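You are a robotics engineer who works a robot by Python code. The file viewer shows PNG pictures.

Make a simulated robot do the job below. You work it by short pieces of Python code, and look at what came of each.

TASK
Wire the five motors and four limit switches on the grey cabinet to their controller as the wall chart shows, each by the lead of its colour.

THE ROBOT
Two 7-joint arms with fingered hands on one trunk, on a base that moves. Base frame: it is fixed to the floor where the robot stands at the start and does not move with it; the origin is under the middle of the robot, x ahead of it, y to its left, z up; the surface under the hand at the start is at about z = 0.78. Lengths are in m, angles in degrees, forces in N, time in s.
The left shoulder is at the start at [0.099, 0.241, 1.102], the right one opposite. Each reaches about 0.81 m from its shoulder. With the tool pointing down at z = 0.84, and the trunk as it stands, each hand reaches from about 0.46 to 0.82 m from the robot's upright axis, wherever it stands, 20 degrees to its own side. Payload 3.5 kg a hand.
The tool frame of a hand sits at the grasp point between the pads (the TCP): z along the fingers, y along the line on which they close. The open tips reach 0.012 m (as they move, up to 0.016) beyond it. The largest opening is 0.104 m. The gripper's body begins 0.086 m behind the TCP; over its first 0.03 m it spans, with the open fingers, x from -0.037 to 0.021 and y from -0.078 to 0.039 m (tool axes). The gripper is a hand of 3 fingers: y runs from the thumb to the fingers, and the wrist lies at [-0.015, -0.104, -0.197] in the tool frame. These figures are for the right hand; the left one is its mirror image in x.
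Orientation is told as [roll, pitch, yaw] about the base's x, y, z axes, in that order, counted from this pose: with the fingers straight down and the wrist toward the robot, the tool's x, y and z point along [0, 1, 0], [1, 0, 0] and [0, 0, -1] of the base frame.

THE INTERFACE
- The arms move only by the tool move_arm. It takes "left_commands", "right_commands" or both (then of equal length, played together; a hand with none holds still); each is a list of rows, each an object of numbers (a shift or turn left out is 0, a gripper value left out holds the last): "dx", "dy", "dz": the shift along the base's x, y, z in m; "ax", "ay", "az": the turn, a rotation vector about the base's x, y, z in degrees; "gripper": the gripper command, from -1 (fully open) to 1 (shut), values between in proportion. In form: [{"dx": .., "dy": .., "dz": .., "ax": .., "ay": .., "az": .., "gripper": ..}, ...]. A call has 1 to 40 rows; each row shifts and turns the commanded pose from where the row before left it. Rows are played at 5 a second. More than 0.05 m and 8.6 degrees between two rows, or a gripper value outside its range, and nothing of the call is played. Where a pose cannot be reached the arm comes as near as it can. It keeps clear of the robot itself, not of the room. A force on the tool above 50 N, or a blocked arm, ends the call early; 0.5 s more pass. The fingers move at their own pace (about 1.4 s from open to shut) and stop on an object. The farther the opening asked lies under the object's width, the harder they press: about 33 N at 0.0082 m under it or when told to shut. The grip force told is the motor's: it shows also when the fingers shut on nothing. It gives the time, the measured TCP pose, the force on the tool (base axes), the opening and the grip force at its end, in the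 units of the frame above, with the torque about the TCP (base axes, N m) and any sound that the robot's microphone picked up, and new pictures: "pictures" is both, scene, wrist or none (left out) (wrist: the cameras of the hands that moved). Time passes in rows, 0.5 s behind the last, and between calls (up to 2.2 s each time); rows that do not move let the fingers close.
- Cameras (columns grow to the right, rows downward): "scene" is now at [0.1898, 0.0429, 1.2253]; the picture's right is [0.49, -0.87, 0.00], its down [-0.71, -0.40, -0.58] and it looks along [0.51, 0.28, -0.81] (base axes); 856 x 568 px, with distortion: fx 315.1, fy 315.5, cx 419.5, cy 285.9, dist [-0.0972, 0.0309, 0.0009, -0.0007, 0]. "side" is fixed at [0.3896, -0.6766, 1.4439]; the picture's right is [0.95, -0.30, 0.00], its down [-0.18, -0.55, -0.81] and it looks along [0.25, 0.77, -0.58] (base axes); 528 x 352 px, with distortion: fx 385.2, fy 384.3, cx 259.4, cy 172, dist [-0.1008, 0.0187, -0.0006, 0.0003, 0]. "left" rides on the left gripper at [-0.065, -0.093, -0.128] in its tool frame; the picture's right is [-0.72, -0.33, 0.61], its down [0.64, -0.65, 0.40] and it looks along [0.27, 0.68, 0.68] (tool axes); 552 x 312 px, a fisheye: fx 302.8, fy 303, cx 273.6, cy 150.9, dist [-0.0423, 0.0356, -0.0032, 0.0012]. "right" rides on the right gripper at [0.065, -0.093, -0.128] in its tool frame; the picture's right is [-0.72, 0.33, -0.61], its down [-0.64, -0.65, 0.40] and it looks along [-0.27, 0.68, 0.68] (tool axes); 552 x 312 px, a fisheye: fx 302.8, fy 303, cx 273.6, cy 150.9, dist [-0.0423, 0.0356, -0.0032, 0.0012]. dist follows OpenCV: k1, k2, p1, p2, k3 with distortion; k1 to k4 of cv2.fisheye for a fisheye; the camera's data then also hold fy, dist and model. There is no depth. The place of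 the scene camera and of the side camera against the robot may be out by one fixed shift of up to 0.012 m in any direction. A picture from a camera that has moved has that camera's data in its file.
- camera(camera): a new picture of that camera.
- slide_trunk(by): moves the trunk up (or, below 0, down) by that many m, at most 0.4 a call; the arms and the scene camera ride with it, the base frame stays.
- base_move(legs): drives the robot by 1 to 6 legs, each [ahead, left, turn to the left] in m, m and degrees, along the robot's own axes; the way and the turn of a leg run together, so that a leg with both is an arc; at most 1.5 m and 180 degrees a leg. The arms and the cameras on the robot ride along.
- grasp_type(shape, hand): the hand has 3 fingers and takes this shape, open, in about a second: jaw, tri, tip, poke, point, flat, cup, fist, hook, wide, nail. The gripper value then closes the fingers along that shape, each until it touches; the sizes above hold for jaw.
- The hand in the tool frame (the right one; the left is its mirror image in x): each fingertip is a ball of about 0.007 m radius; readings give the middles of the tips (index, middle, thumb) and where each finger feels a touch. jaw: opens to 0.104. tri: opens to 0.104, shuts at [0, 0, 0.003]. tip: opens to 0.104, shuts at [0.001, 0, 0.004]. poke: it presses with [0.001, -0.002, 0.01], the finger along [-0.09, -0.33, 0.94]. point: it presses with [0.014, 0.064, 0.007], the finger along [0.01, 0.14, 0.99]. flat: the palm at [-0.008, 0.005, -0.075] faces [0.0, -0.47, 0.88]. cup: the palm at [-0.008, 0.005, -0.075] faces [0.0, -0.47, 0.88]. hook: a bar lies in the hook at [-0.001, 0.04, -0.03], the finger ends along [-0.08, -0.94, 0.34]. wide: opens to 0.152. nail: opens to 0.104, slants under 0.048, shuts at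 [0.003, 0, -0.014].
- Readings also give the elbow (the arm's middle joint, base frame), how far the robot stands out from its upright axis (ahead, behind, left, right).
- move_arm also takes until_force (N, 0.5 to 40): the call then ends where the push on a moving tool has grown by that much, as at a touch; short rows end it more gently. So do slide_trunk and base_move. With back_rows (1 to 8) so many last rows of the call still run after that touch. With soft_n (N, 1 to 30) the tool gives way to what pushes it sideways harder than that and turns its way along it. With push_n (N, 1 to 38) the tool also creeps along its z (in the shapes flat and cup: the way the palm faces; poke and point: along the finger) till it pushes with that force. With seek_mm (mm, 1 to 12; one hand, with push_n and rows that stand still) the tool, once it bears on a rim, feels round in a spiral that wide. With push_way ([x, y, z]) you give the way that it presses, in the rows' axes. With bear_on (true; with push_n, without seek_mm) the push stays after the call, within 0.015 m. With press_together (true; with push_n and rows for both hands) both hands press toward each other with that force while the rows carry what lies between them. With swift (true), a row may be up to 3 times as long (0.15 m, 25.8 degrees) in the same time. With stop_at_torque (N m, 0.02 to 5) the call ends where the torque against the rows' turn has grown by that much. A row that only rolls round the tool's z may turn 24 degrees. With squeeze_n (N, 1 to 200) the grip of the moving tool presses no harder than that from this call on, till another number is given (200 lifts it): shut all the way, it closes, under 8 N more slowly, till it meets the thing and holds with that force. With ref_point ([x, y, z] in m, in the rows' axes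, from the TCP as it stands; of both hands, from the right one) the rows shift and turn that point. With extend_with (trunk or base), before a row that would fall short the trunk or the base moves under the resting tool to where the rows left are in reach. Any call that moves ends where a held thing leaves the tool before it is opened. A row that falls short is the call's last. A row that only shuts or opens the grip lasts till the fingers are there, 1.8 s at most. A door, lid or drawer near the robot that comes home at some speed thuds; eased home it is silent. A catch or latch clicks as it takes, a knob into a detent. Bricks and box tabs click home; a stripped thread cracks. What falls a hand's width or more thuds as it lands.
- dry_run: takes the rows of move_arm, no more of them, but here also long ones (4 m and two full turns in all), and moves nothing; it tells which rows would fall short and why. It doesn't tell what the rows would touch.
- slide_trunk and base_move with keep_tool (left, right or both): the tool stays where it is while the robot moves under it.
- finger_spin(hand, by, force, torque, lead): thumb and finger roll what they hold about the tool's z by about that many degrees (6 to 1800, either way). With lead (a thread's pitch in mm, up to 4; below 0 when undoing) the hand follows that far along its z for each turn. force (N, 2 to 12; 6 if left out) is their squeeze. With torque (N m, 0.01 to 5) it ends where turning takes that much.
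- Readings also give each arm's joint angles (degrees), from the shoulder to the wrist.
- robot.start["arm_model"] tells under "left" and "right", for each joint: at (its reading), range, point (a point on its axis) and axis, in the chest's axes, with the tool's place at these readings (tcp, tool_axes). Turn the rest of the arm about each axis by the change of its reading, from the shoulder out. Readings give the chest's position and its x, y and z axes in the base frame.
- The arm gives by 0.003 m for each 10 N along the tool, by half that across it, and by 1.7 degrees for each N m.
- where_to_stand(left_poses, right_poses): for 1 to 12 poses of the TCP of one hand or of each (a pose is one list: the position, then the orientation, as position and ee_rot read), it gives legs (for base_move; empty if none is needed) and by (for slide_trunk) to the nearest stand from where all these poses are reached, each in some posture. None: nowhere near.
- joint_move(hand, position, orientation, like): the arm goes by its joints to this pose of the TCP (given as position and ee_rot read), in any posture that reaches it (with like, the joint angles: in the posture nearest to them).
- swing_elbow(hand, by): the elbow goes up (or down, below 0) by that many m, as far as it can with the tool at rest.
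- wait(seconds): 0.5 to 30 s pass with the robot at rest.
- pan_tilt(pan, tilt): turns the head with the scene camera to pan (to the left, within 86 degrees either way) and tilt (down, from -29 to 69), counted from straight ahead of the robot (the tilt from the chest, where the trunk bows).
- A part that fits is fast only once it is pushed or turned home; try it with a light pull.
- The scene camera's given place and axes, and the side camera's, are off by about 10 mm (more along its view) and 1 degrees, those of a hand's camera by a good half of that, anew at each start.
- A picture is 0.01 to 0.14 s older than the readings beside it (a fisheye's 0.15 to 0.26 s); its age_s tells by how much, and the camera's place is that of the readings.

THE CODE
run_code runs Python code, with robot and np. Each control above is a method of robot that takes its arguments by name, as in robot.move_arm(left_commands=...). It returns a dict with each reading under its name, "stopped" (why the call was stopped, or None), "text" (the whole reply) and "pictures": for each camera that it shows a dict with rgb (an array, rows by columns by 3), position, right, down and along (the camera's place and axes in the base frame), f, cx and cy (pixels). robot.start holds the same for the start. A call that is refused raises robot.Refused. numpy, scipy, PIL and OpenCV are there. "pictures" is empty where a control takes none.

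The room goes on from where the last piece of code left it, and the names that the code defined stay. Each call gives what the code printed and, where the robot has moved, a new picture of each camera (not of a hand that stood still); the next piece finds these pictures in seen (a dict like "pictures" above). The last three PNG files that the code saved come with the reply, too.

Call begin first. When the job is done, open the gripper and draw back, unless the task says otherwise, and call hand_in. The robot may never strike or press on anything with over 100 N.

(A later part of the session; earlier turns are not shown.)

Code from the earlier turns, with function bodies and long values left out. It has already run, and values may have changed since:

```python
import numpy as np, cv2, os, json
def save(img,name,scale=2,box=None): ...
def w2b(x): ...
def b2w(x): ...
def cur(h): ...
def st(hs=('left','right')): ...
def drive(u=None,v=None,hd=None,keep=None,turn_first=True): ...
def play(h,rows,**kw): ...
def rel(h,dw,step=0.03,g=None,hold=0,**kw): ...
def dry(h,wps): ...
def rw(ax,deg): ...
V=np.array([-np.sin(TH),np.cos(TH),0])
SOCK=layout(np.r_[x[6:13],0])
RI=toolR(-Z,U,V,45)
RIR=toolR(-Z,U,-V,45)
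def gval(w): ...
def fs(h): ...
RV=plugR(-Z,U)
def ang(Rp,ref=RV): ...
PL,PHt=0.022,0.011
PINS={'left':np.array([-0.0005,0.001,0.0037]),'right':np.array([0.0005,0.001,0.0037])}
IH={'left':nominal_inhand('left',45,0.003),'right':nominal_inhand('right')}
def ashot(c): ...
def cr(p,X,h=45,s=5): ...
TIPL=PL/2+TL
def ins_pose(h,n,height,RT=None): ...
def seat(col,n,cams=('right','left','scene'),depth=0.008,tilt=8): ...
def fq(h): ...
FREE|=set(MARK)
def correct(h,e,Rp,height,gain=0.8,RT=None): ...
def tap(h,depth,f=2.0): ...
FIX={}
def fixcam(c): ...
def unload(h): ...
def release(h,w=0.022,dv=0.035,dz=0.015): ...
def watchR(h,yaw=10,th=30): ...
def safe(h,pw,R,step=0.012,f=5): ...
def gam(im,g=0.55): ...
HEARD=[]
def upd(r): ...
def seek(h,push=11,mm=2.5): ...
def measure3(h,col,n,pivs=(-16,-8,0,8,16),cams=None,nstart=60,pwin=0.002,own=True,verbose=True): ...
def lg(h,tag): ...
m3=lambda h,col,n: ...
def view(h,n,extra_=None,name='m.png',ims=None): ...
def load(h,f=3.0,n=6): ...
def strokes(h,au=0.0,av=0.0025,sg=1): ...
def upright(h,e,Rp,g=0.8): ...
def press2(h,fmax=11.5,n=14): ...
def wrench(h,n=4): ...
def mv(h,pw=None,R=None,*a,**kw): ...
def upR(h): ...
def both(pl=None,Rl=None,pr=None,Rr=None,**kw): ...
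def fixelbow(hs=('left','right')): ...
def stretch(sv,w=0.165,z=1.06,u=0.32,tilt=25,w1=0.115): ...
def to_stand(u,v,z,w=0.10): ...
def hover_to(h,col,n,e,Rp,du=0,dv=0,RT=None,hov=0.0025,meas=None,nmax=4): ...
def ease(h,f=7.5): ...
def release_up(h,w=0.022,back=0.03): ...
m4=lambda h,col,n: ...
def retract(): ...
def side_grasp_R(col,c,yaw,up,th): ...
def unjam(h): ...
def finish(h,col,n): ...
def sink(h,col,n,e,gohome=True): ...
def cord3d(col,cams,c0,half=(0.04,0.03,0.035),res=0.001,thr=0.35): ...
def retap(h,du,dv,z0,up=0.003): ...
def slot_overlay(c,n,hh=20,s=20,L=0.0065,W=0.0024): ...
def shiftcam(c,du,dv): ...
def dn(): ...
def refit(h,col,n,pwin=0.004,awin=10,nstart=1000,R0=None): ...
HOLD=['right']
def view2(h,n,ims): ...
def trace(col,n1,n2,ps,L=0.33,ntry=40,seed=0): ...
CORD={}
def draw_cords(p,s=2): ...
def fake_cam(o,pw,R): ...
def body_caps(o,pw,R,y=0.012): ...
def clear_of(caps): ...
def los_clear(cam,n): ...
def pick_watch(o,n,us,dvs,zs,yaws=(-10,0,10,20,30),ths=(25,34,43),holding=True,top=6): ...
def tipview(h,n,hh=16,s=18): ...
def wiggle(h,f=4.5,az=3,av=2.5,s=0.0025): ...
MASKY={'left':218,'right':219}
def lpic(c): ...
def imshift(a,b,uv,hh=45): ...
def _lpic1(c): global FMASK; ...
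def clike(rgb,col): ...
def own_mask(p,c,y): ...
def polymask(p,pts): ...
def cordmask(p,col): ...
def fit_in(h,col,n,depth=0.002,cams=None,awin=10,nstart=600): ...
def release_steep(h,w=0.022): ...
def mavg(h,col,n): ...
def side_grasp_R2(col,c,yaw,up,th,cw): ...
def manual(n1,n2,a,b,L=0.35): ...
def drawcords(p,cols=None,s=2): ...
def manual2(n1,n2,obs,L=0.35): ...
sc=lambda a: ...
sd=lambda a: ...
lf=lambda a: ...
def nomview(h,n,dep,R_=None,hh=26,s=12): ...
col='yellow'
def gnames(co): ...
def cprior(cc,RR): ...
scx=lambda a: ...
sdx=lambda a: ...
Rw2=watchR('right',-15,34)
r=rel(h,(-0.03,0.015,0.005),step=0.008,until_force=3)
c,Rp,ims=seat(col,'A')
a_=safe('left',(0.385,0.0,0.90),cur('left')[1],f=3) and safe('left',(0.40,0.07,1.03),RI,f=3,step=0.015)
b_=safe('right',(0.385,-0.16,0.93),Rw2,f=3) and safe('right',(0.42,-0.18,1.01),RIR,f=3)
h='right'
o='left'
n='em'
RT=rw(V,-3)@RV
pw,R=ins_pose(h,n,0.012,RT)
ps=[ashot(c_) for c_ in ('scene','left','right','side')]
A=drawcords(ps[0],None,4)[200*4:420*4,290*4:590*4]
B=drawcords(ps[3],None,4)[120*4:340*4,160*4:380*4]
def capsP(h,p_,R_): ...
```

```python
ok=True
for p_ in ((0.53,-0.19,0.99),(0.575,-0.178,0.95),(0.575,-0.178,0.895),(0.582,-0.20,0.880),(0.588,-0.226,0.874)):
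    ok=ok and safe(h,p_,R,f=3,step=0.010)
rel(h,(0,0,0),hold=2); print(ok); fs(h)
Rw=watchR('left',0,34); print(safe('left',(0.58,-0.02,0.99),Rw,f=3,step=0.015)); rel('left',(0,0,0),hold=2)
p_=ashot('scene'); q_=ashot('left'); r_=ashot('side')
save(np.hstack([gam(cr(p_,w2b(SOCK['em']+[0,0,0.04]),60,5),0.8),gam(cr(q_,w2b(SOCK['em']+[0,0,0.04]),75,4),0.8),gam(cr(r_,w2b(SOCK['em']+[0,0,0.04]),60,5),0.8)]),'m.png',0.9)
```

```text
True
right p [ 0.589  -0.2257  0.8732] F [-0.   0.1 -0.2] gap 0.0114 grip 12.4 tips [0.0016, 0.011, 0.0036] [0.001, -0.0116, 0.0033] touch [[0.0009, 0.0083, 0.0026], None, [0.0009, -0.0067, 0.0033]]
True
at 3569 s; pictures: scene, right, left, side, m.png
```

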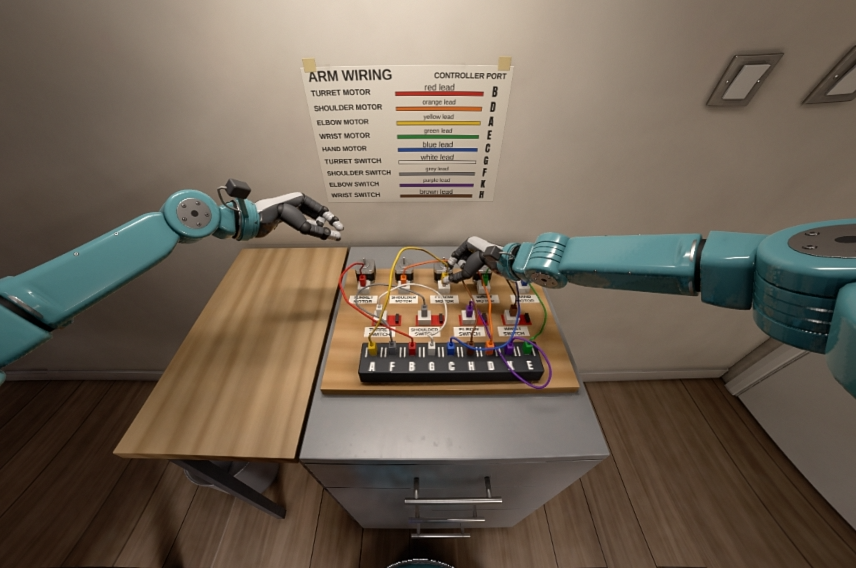

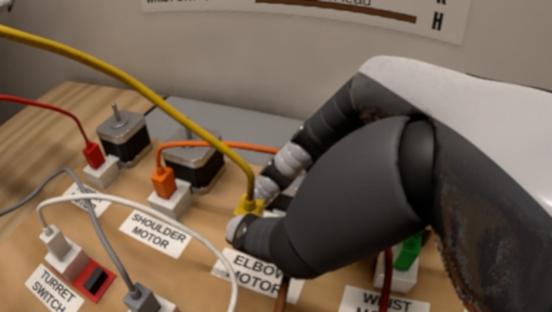

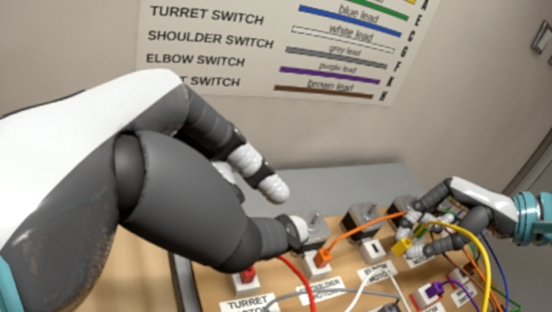

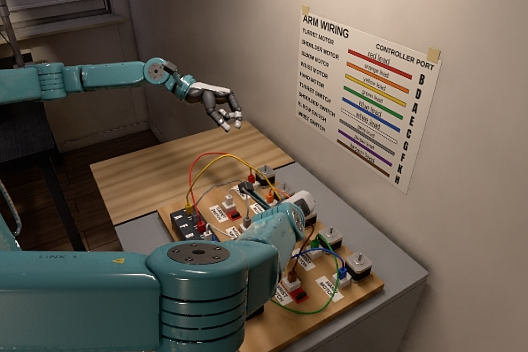

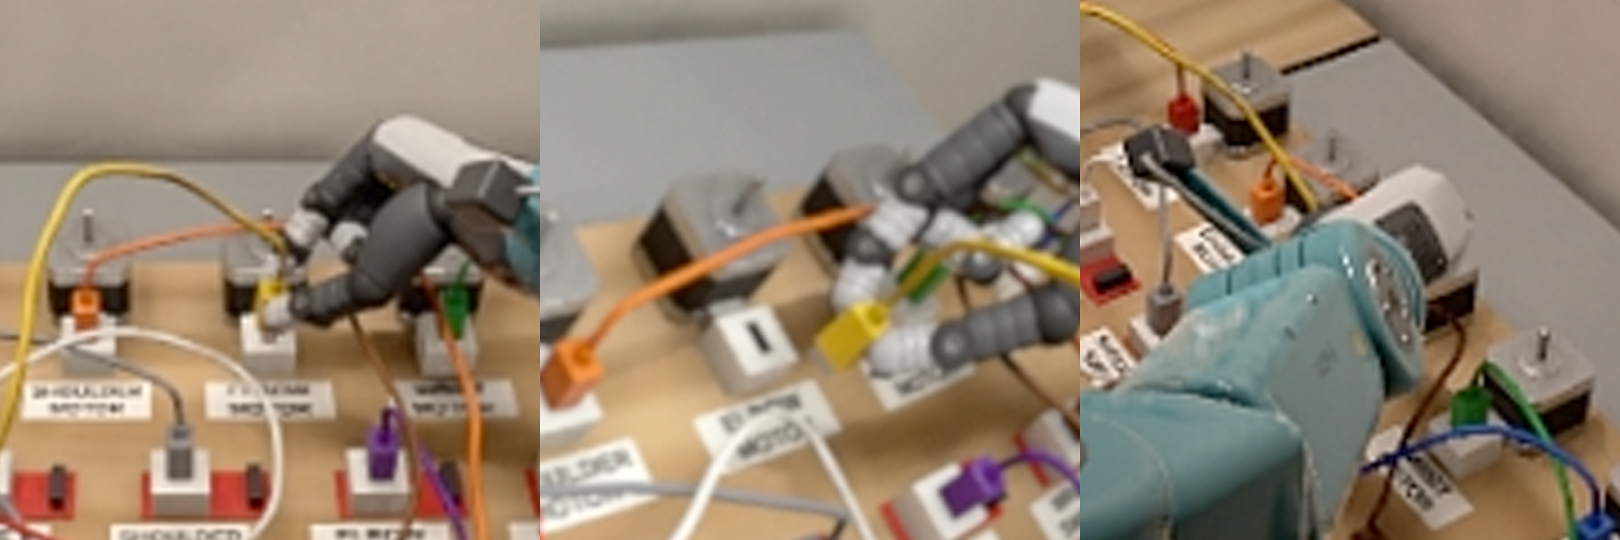

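```python
print(safe(h,(0.603,-0.2268,0.870),R,f=3,step=0.005), safe(h,pw+[0,0,0.002],R,f=3,step=0.004)); rel(h,(0,0,0),hold=2); fs(h)
ps=[ashot(c_) for c_ in ('scene','left','right','side')]
A=cv2.resize(ps[0]['rgb'][200:420,290:590],None,fx=3.4,fy=3.4,interpolation=cv2.INTER_CUBIC); B=cv2.resize(ps[3]['rgb'][120:340,160:380],None,fx=3.4,fy=3.4,interpolation=cv2.INTER_CUBIC)
save(np.hstack([A,B]),'m.png',1)
```

```text
True True
right p [ 0.6132 -0.2271  0.8651] F [-0.4  0.5 -0.2] gap 0.0114 grip 12.1 tips [0.0016, 0.011, 0.0036] [0.001, -0.0116, 0.0033] touch [[0.001, 0.0077, 0.0026], None, [0.0011, -0.0071, 0.0028]]
at 3572 s; pictures: scene, right, side, m.png
```

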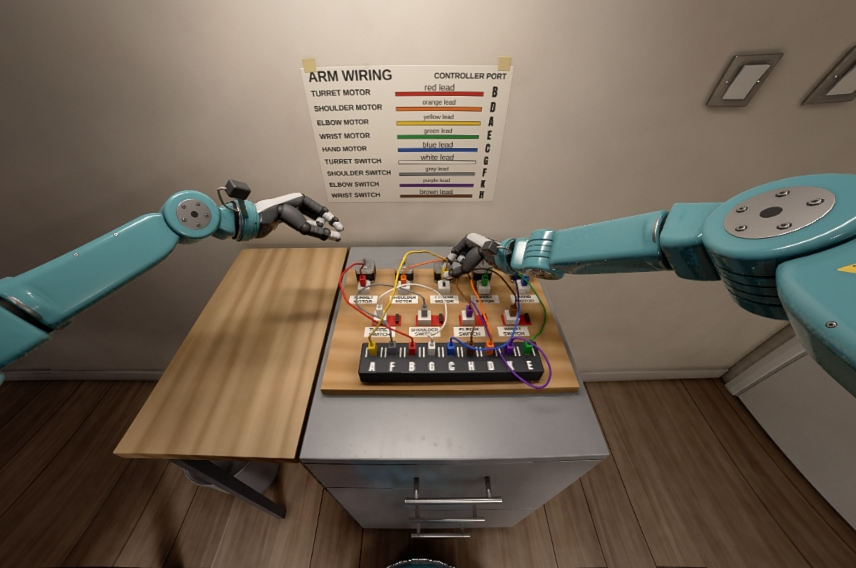

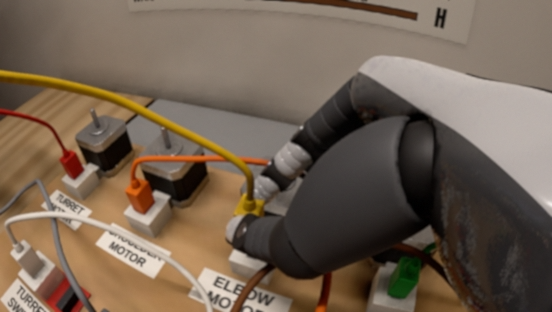

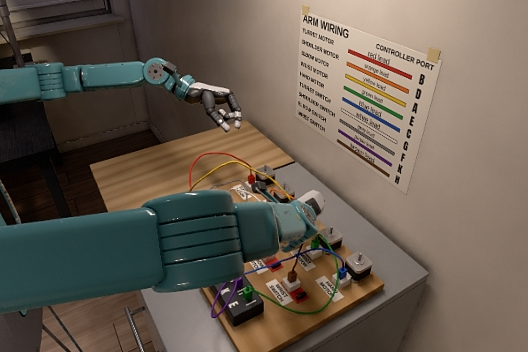

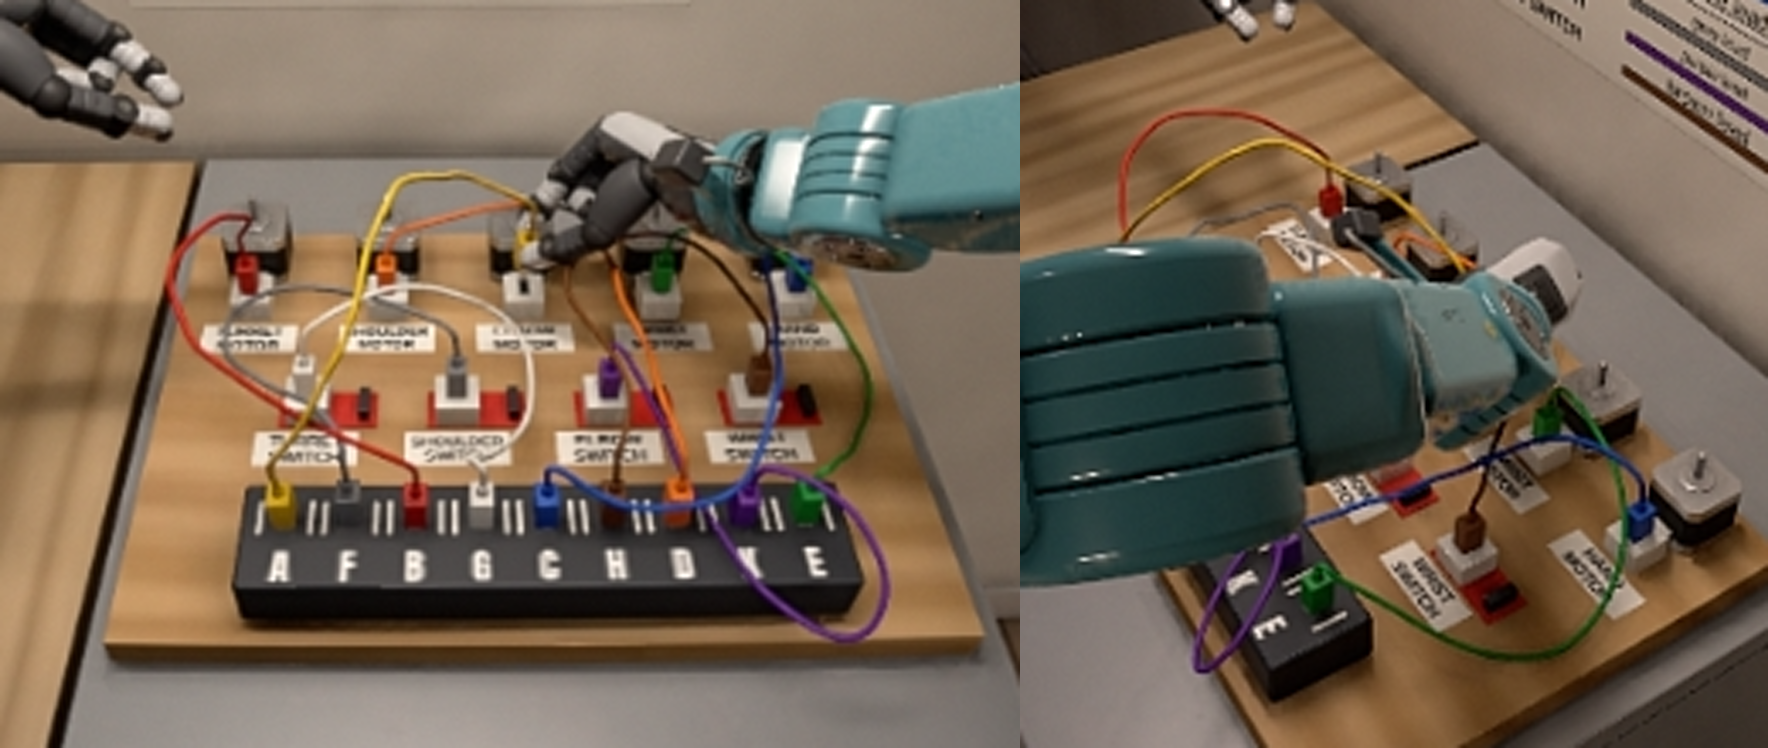

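```python
tp,tR=cur(h); SOCK['tmp']=b2w(tp+tR@(IH[h][0]-IH[h][1][:,0]*PL/2))-[0,0,0.022]
CORD['yellow']=manual2('A','tmp',[(ps[0],scx([(277,490),(272,465),(300,420),(335,360),(360,290),(378,220),(400,180),(450,174),(500,187),(532,207),(528,230)])),(ps[3],sdx([(1135,290),(1125,240),(1160,200),(1220,162),(1275,143),(1330,163),(1400,200),(1465,265),(1480,300)]))])
del SOCK['tmp']
CORD['red']=manual2('tm','B',[(ps[0],scx([(245,255),(243,235),(247,217),(215,220),(180,250),(168,290),(185,335),(240,385),(320,430),(400,460),(414,470),(415,490)])),(ps[3],sdx([(1330,185),(1328,158),(1280,127),(1220,112),(1160,122),(1128,160),(1123,230),(1150,310),(1165,345)]))])
CORD['orange'][:,0]+=0.015*np.clip(np.linspace(0,6,60),0,1)*np.clip(np.linspace(2.2,-1.5,60),0,1)
res=pick_watch('left','em',(-0.02,-0.01,0,0.01,0.02),(0.075,0.085,0.095,0.105),(0.885,0.895,0.905),yaws=(-20,-10,0,10,20),ths=(25,34,43),holding=False,top=8)
```

```text
manual [23, 23, 23] len 0.372
[[432.0, -98.0, 897.0], [443.0, -122.0, 945.0], [451.0, -128.0, 959.0], [473.0, -136.0, 975.0], [504.0, -143.0, 984.0], [551.0, -156.0, 964.0], [614.0, -188.0, 914.0], [623.0, -216.0, 886.0]]
manual [16, 17, 17] len 0.359
[[621.0, -44.0, 865.0], [598.0, -47.0, 900.0], [531.0, -48.0, 946.0], [497.0, -41.0, 956.0], [480.0, -37.0, 945.0], [461.0, -50.0, 931.0], [445.0, -82.0, 913.0], [431.0, -134.0, 885.0]]
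(251, [0.637, -0.128, 0.885], 0, 34, [372.0, 263.0], np.float64(0.251), 47, 48, {'blue': 197, 'orange': 5, 'grey': 25, 'white': 39, 'red': 13, 'brown': 116, 'yellow': 57}, {'blue': 153, 'orange': 38, 'grey': 48, 'white': 28, 'red': 55, 'brown': 70, 'yellow': 28})
(254, [0.627, -0.128, 0.885], 0, 34, [366.0, 253.0], np.float64(0.254), 46, 41, {'blue': 188, 'orange': 7, 'grey': 20, 'white': 31, 'red': 7, 'brown': 112, 'yellow': 56}, {'blue': 153, 'orange': 41, 'grey': 46, 'white': 27, 'red': 52, 'brown': 70, 'yellow': 29})
(255, [0.637, -0.118, 0.885], -10, 43, [405.0, 267.0], np.float64(0.245), 51, 82, {'blue': 198, 'orange': 11, 'grey': 27, 'white': 41, 'red': 10, 'brown': 122, 'yellow': 63}, {'blue': 153, 'orange': 40, 'grey': 54, 'white': 30, 'red': 73, 'brown': 65, 'yellow': 22})
(256, [0.607, -0.148, 0.885], 10, 43, [342.0, 216.0], np.float64(0.249), 50, 30, {'blue': 164, 'orange': 5, 'grey': 18, 'white': 19, 'red': 7, 'brown': 90, 'yellow': 39}, {'blue': 153, 'orange': 43, 'grey': 51, 'white': 28, 'red': 70, 'brown': 64, 'yellow': 23})
(256, [0.627, -0.128, 0.885], 0, 43, [383.0, 241.0], np.float64(0.249), 50, 59, {'blue': 188, 'orange': 7, 'grey': 24, 'white': 32, 'red': 13, 'brown': 113, 'yellow': 56}, {'blue': 153, 'orange': 41, 'grey': 52, 'white': 29, 'red': 68, 'brown': 66, 'yellow': 25})
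(256, [0.627, -0.118, 0.885], -10, 43, [400.0, 256.0], np.float64(0.248), 51, 77, {'blue': 190, 'orange': 14, 'grey': 21, 'white': 33, 'red': 5, 'brown': 119, 'yellow': 62}, {'blue': 153, 'orange': 42, 'grey': 52, 'white': 29, 'red': 70, 'brown': 64, 'yellow': 23})
(256, [0.637, -0.128, 0.885], 0, 43, [389.0, 250.0], np.float64(0.246), 51, 64, {'blue': 196, 'orange': 5, 'grey': 30, 'white': 39, 'red': 18, 'brown': 116, 'yellow': 57}, {'blue': 153, 'orange': 38, 'grey': 54, 'white': 30, 'red': 71, 'brown': 66, 'yellow': 24})
(257, [0.607, -0.148, 0.885], 20, 43, [330.0, 206.0], np.float64(0.253), 49, 26, {'blue': 168, 'orange': 5, 'grey': 18, 'white': 20, 'red': 20, 'brown': 92, 'yellow': 37}, {'blue': 153, 'orange': 40, 'grey': 51, 'white': 28, 'red': 65, 'brown': 67, 'yellow': 27})
at 3572 s; pictures: none, as the robot has not moved
```

```python
Rw=watchR('left',0,38)
print(safe('left',(0.630,-0.10,0.95),Rw,f=3), safe('left',(0.630,-0.130,0.892),Rw,f=3,step=0.008)); rel('left',(0,0,0),hold=3); fs('left')
FIX.clear(); HOLD[:]=[h]; MASKY['right']=211; fixcam(o); IH0=IH[h]
tp,tR=cur(h); print('kin tip',((b2w(tp+tR@(IH0[0]+IH0[1][:,0]*TIPL))-SOCK[n])*1e3).round(1),ang(tR@IH0[1]))
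e,Rp,ims=m3(h,col,n); view(h,n,ims=ims); save(tipview(h,n),'b.png',1)
```

```text
True True
left p [ 0.6306 -0.1291  0.8911] F [-0.1 -0.1 -0.1] gap 0.0135 grip 0.0 tips [-0.0006, 0.0129, 0.004] [0.0005, -0.0144, 0.0028] touch None
fix left 1 [-0.2 -0.1 -0. ]
kin tip [-1.6 -0.3 15.4] [ 0.1 -2.8  0.2]
right em tip [-2.4  1.3 15.1] top [-4.1 -0.6 45.5] ang [ 3.5 -3.2  0.3] pinch 27.2 [-1, 2, 27] [(0.145, 3.5), (0.144, 3.5)]
at 3580 s; pictures: scene, left, side, m.png, b.png
```

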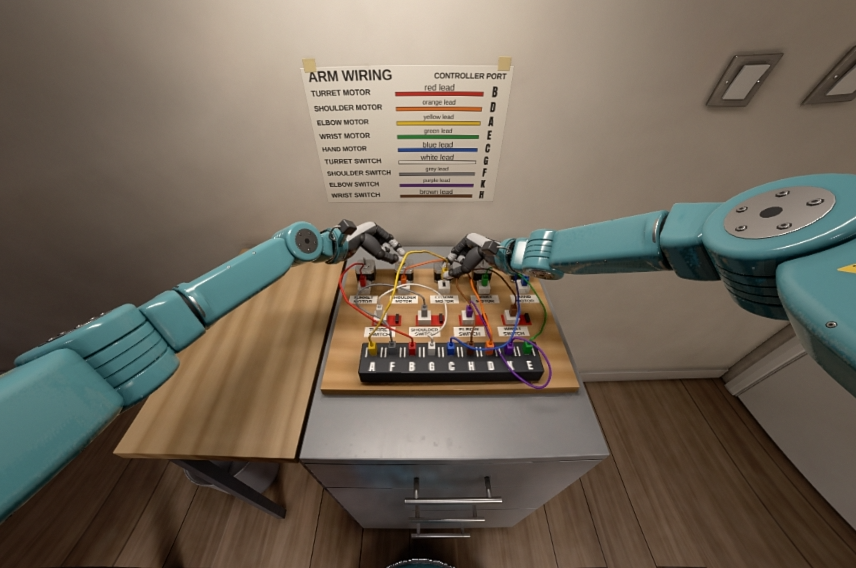

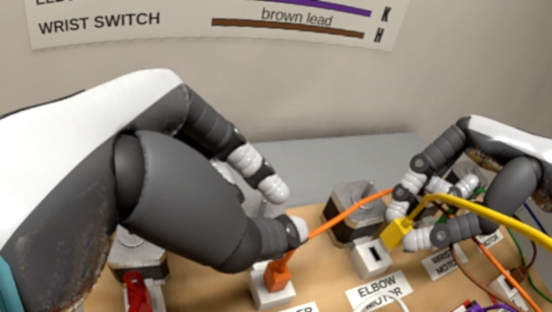

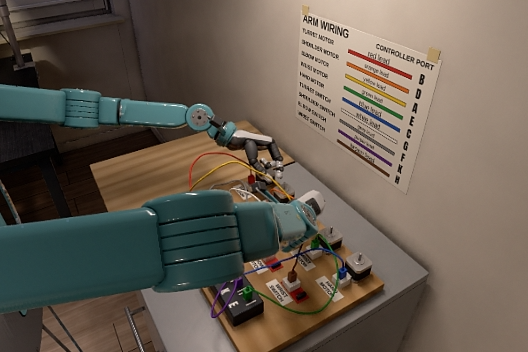

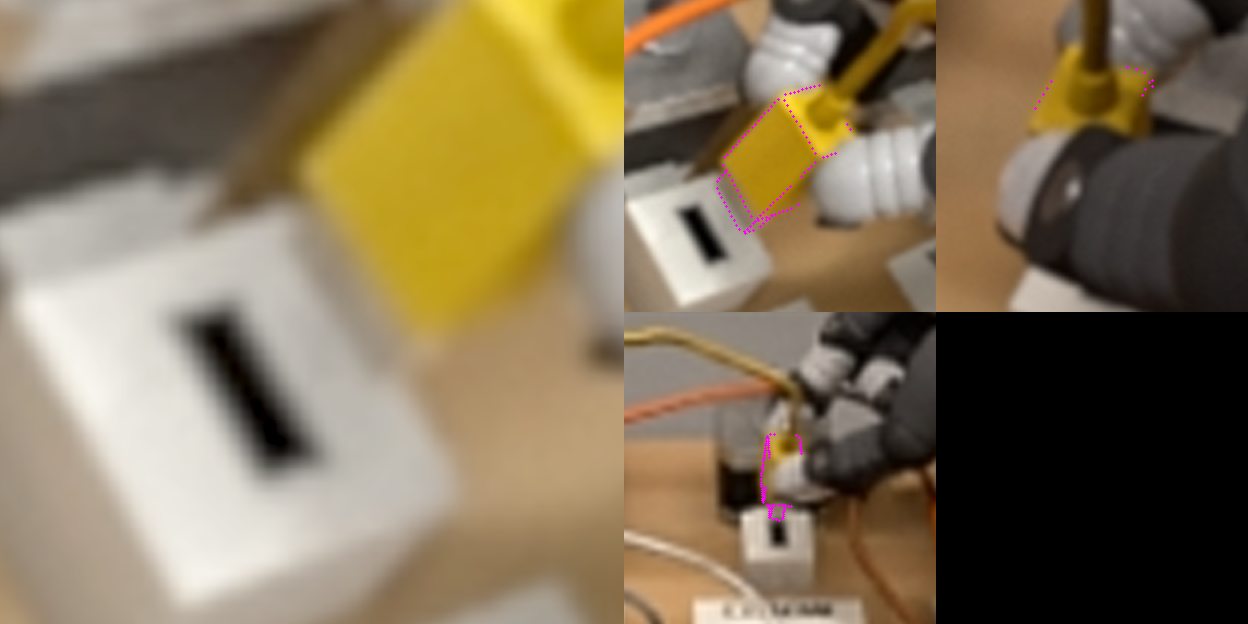

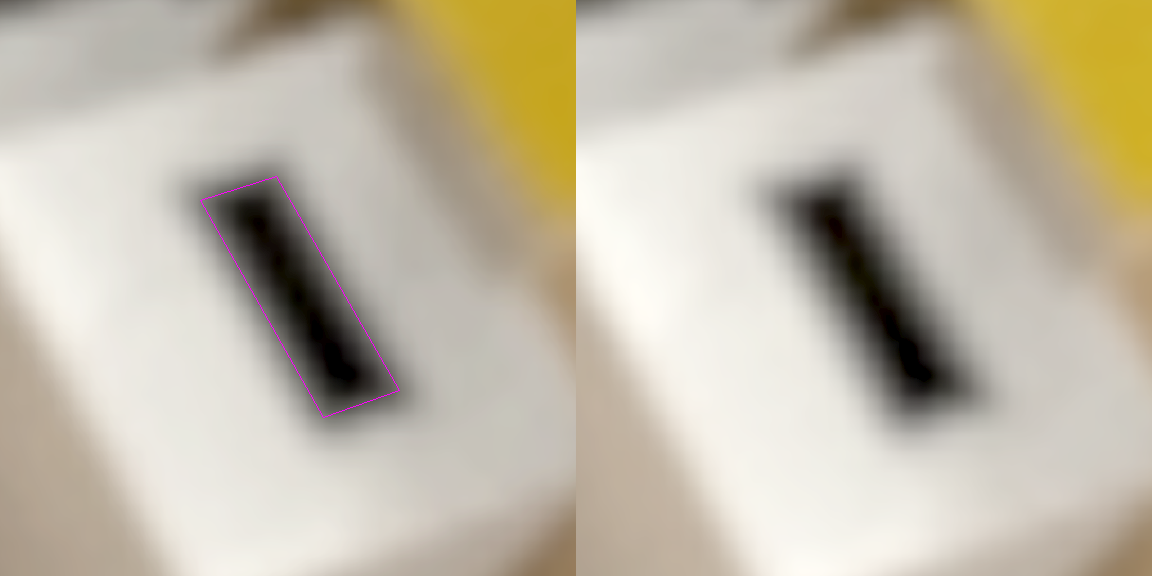

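```python
correct(h,e*[.9,.9,1],Rp,0.003,gain=0.8,RT=RT); rel(h,(0,0,0),hold=2); fq(h)
e,Rp,ims=m3(h,col,n); view(h,n,ims=ims); save(tipview(h,n),'b.png',1)
```

```text
[ 0.616  -0.2272  0.8529] F [-0.1  0.4  0. ] gap 0.0114 grip 12.2 x 0.0016 0.001 
right em tip [ 0.7 -0.5  2.2] top [-1.5 -0.2 32.6] ang [-0.6 -4.2  2.4] pinch 27.2 [-1, 3, 27] [(0.183, -0.6), (0.145, 2.8)]
at 3582 s; pictures: scene, right, side, m.png, b.png
```

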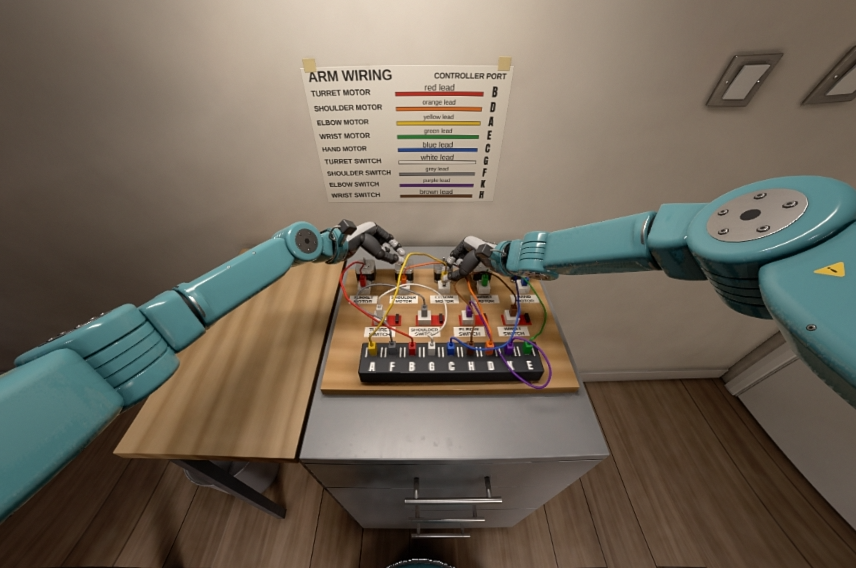

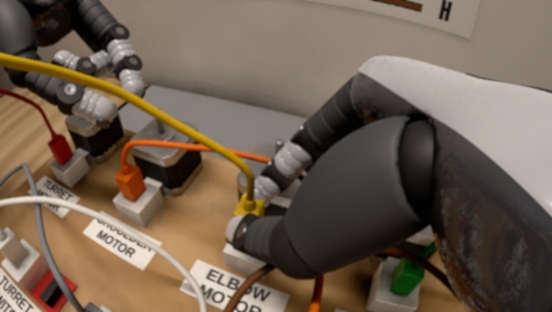

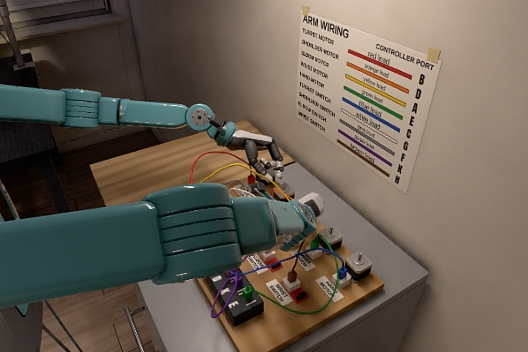

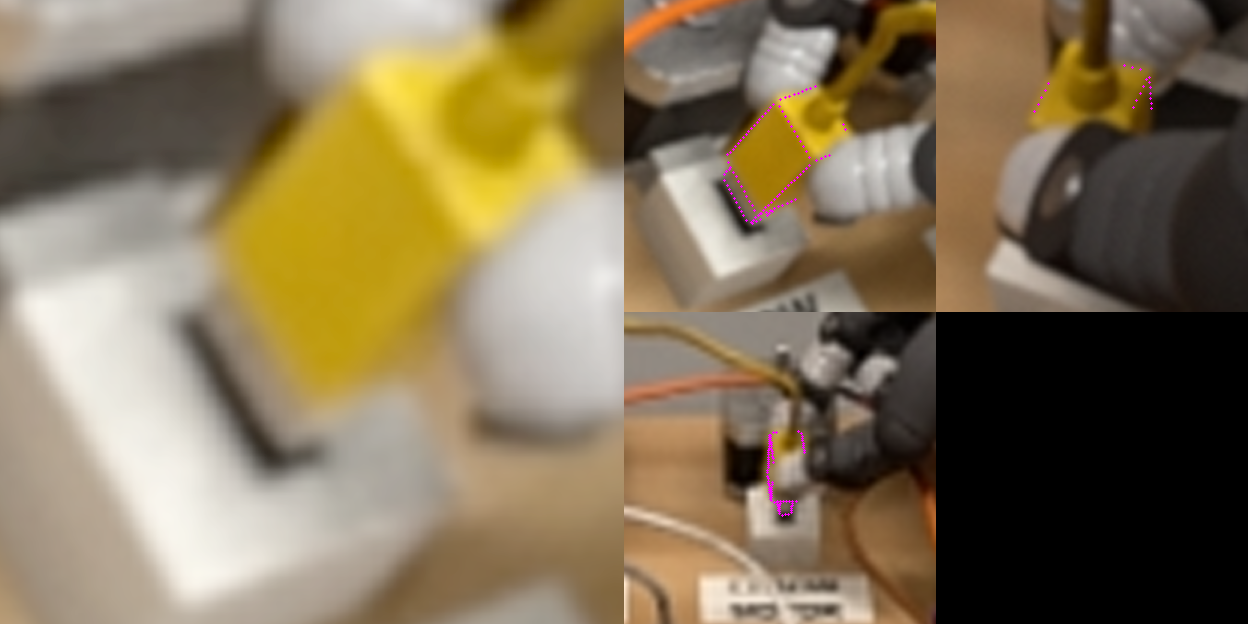

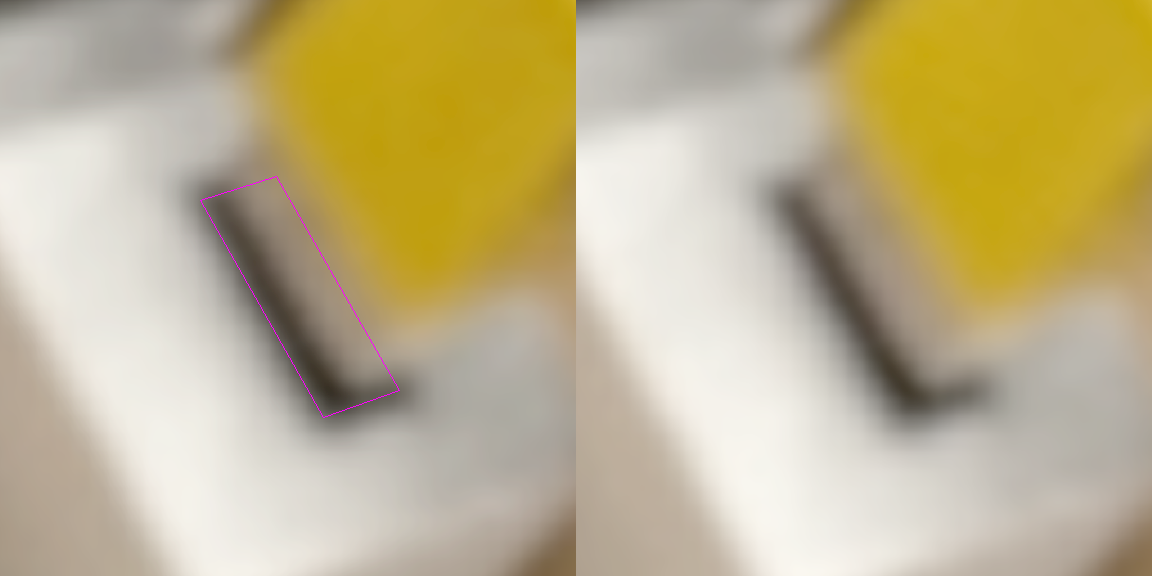

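```python
correct(h,e*[.7,.6,1],Rp,0.0022,gain=0.6,RT=RT); rel(h,(0,0,0),hold=2); z0=cur(h)[0][2]; fq(h)
d,s_=tap(h,0.012,2.5); load(h,2.8); print('down %.1f'%((z0-cur(h)[0][2])*1e3),s_); fq(h)
view(h,n); save(tipview(h,n),'b.png',1)
```

```text
[ 0.6154 -0.2284  0.8532] F [-0.4  0.5 -0.2] gap 0.0114 grip 12.1 x 0.0016 0.001 
down 5.1 True
[ 0.6149 -0.2288  0.8481] F [-0.1 -0.5  3.9] gap 0.0115 grip 12.2 x 0.0009 0.001
at 3588 s; pictures: scene, right, side, m.png, b.png
```

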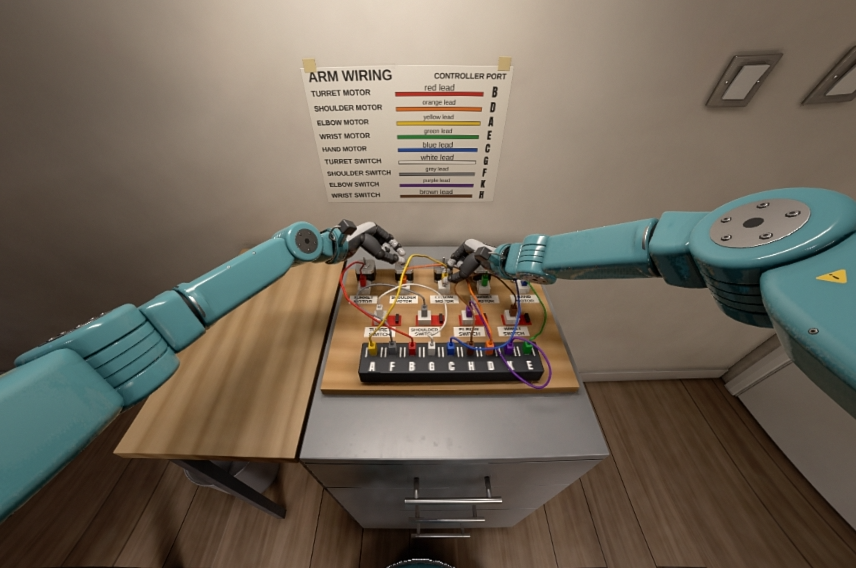

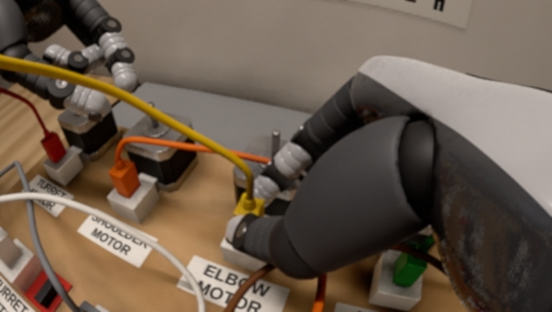

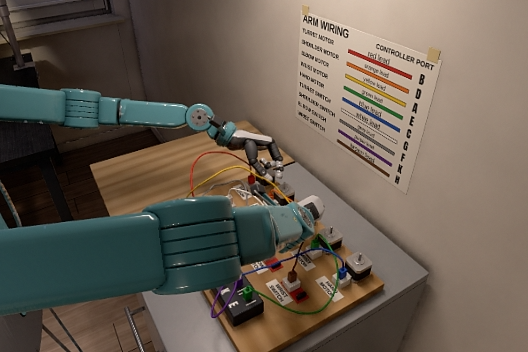

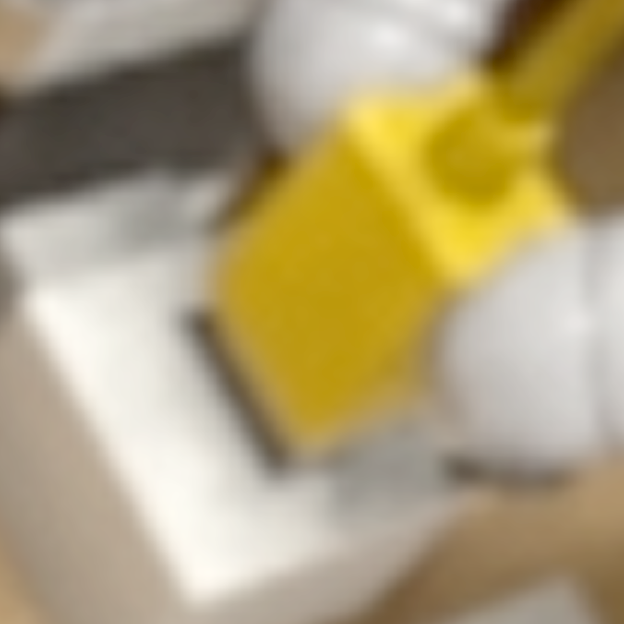

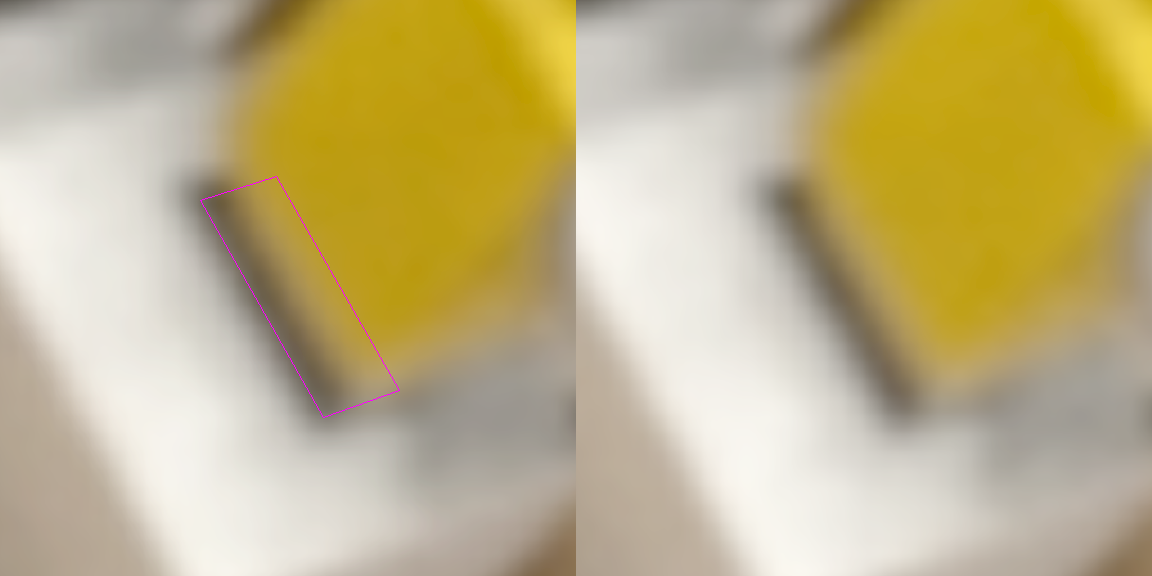

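```python
e,Rp,ims=m4(h,col,n); k0=len(HEARD); wrench(h,2)
upright(h,e,Rp); wiggle(h,4.5,2.5,2,0.0012); print('down %.1f'%((z0-cur(h)[0][2])*1e3)); wrench(h,2)
e,Rp,ims=m4(h,col,n); view(h,n,ims=ims)
```

```text
right em tip [ 0.1 -0.5 -2.3] top [-2.  -0.7 28.1] ang [ 0.4 -3.9  1.2] pinch 26.7 [-1, 4, 27] [(0.234, 0.4), (0.212, 0.2)]
F [ 0.1 -0.3  3.9] T [ 0.014 -0.029  0.   ] load at (u,v) mm [7. 5.]
strokes [[0.2, -0.6, 6.2], [0.1, 0.2, 6.3], [1.2, -0.4, 5.7]]
[[0.9, -0.2, 3.7], [0.3, -0.0, 2.8]]
wiggle [ 616.1 -228.3  844.6] F [ 1.2 -0.4  5.7] Tz -0.02
down 8.6
F [ 0.7 -0.7  6. ] T [ 0.017 -0.035  0.025] load at (u,v) mm [4. 5.]
right em tip [ 0.1 -0.5 -4.8] top [-1.7  0.1 25.6] ang [-1.2 -3.5  1.2] pinch 25.4 [-1, 4, 25] [(0.19, -1.2), (0.183, -1.4)]
at 3601 s; pictures: scene, side, m.png
```

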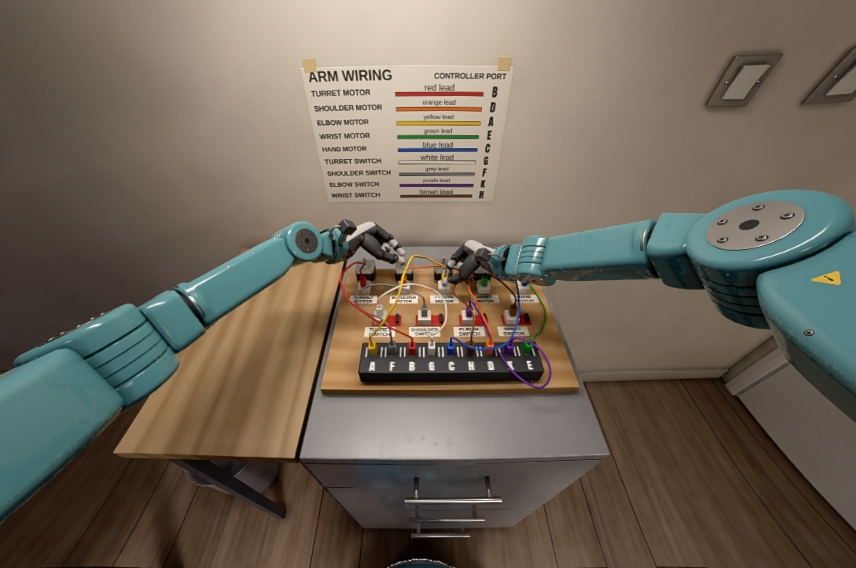

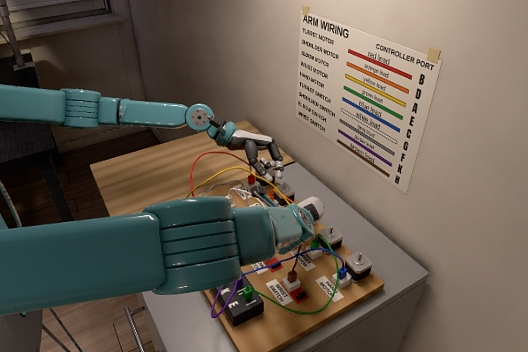

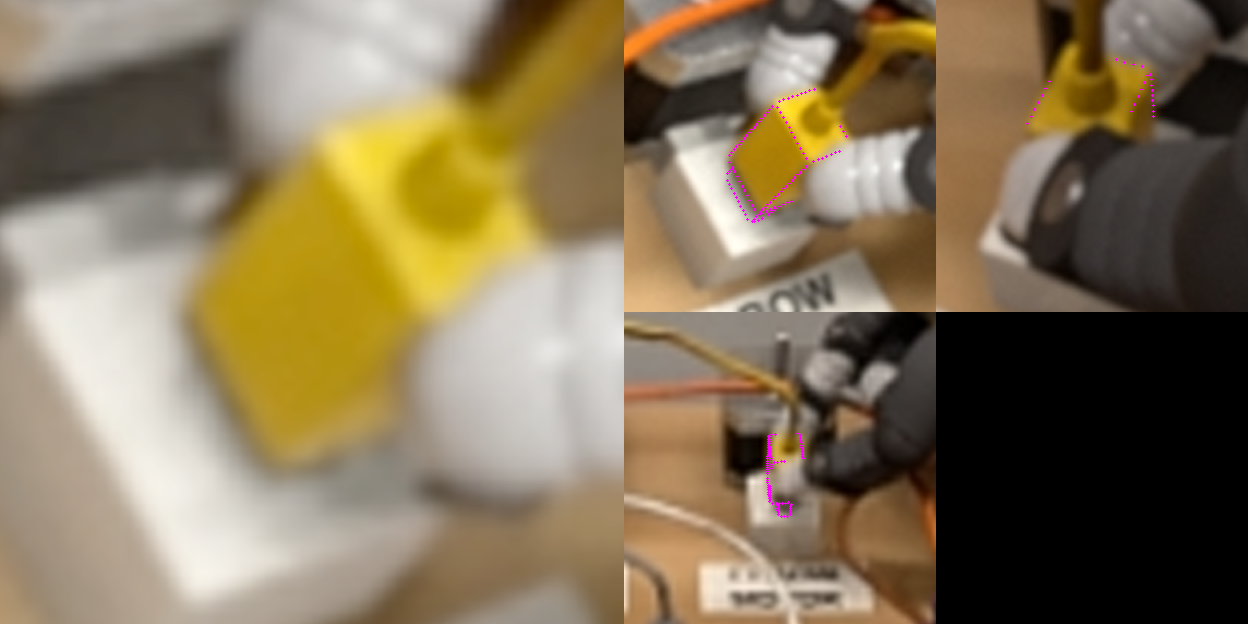

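```python
sn=press2(h,fmax=11.5); print(sn,'down %.1f'%((z0-cur(h)[0][2])*1e3)); fs(h); wrench(h,2)
e,Rp,ims=m4(h,col,n); view(h,n,ims=ims)
```

```text
press [(0.0, 5.6), (0.9, 8.8), (0.9, 8.9), (1.2, 9.9), (2.2, 9.6), (2.3, 10.2), (2.7, 12.3)] [-3.4 -1.7 12.3]
False down 11.3
right p [ 0.6158 -0.2279  0.8419] F [-3.4 -1.7 12.3] gap 0.0116 grip 12.3 tips [0.0013, 0.011, 0.0039] [0.0016, -0.0135, 0.0028] touch [[0.0001, 0.011, 0.0024], None, [0.0008, -0.0076, 0.0024]]
F [-3.5 -1.9 11.9] T [ 0.011 -0.105 -0.025] load at (u,v) mm [15.  4.]
right em tip [-0.  -0.2 -6.9] top [-1.4  0.7 23.5] ang [-1.8 -2.6  1.2] pinch 24.4 [-1, 4, 26] [(0.14, -1.8), (0.137, -1.8)]
at 3608 s; pictures: scene, side, m.png
```

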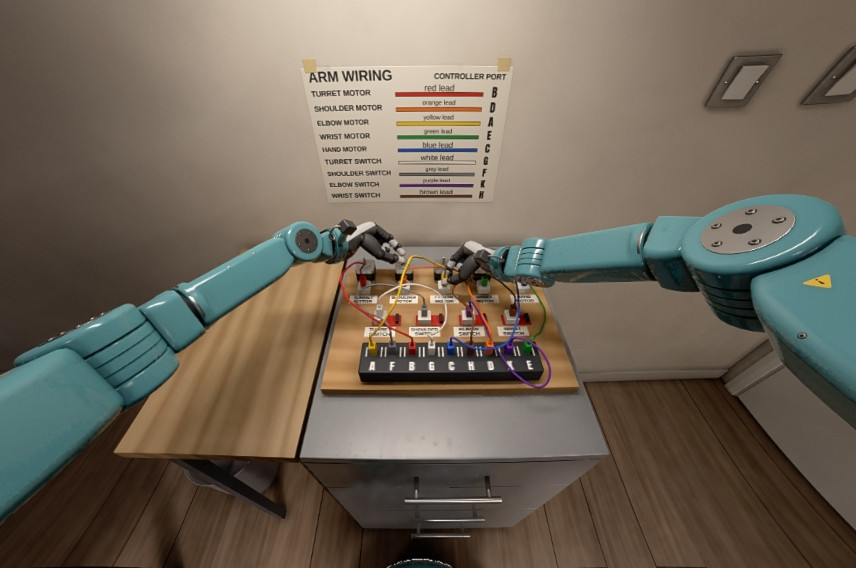

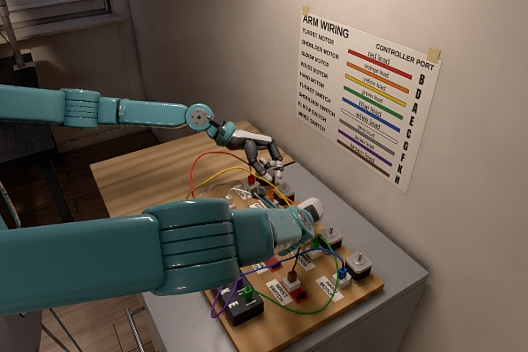

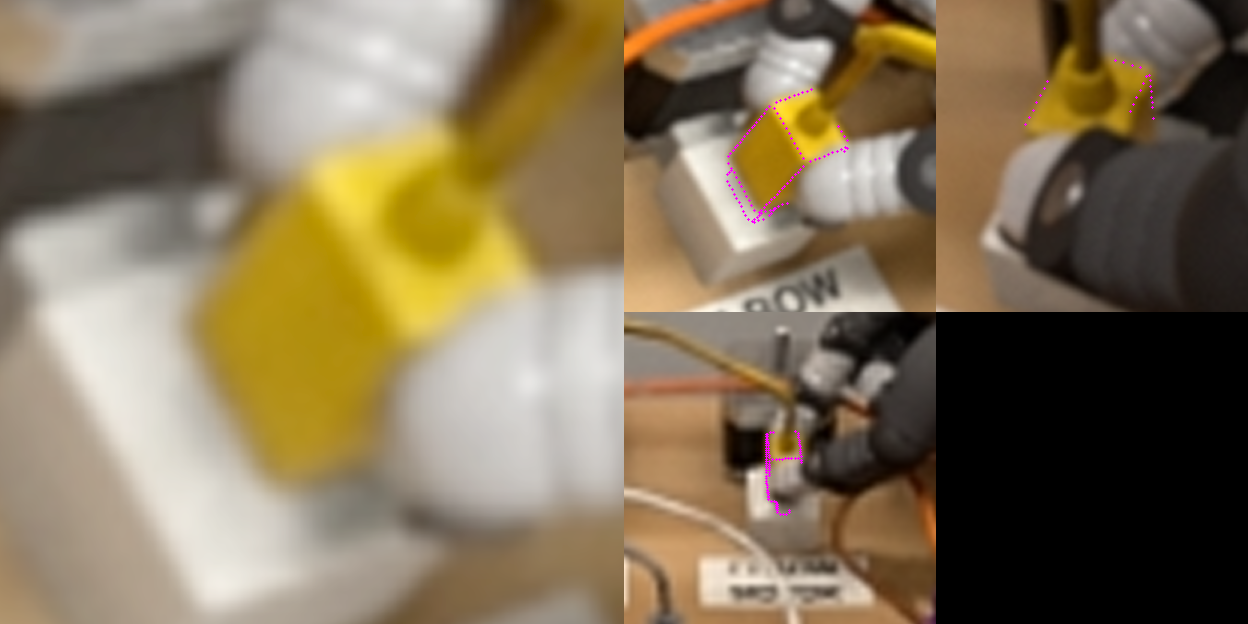

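```python
unload(h); lg(h,'unloaded'); play(h,[{'gripper':gval(0.017)},{'dx':0.}],squeeze_n=8); fs(h)
r=rel(h,(0,0,0.018),step=0.004,until_force=4); rel(h,(0,0,0),hold=2); print(r['stopped']); fs(h); HOLD[:]=[]
tp,tR=cur(h); print('pinch rel. socket',((b2w(tp+tR@PINS[h])-SOCK[n])*1e3).round(1))
save(nomview(h,n,0.007,hh=40,s=8),'m.png',0.9)
```

```text
unloaded [ 616.2 -226.6  843.7] F [ 1.9 -0.9 -0.8] Tz 0.01
right p [ 0.6154 -0.2257  0.8439] F [-0.4 -0.3 -0.5] gap 0.019 grip 0.0 tips [-0.0001, 0.0141, 0.0025] [-0.0004, -0.0168, 0.0023] touch [[-0.0018, 0.0208, 0.0009], None, None]
None
right p [ 0.6127 -0.228   0.8614] F [-0.1  0.7 -0.1] gap 0.0184 grip 0.1 tips [0.0002, 0.0156, 0.0037] [-0.0004, -0.0168, 0.0023] touch None
pinch rel. socket [-3.3 -2.5 38. ]
at 3615 s; pictures: scene, right, side, m.png
```

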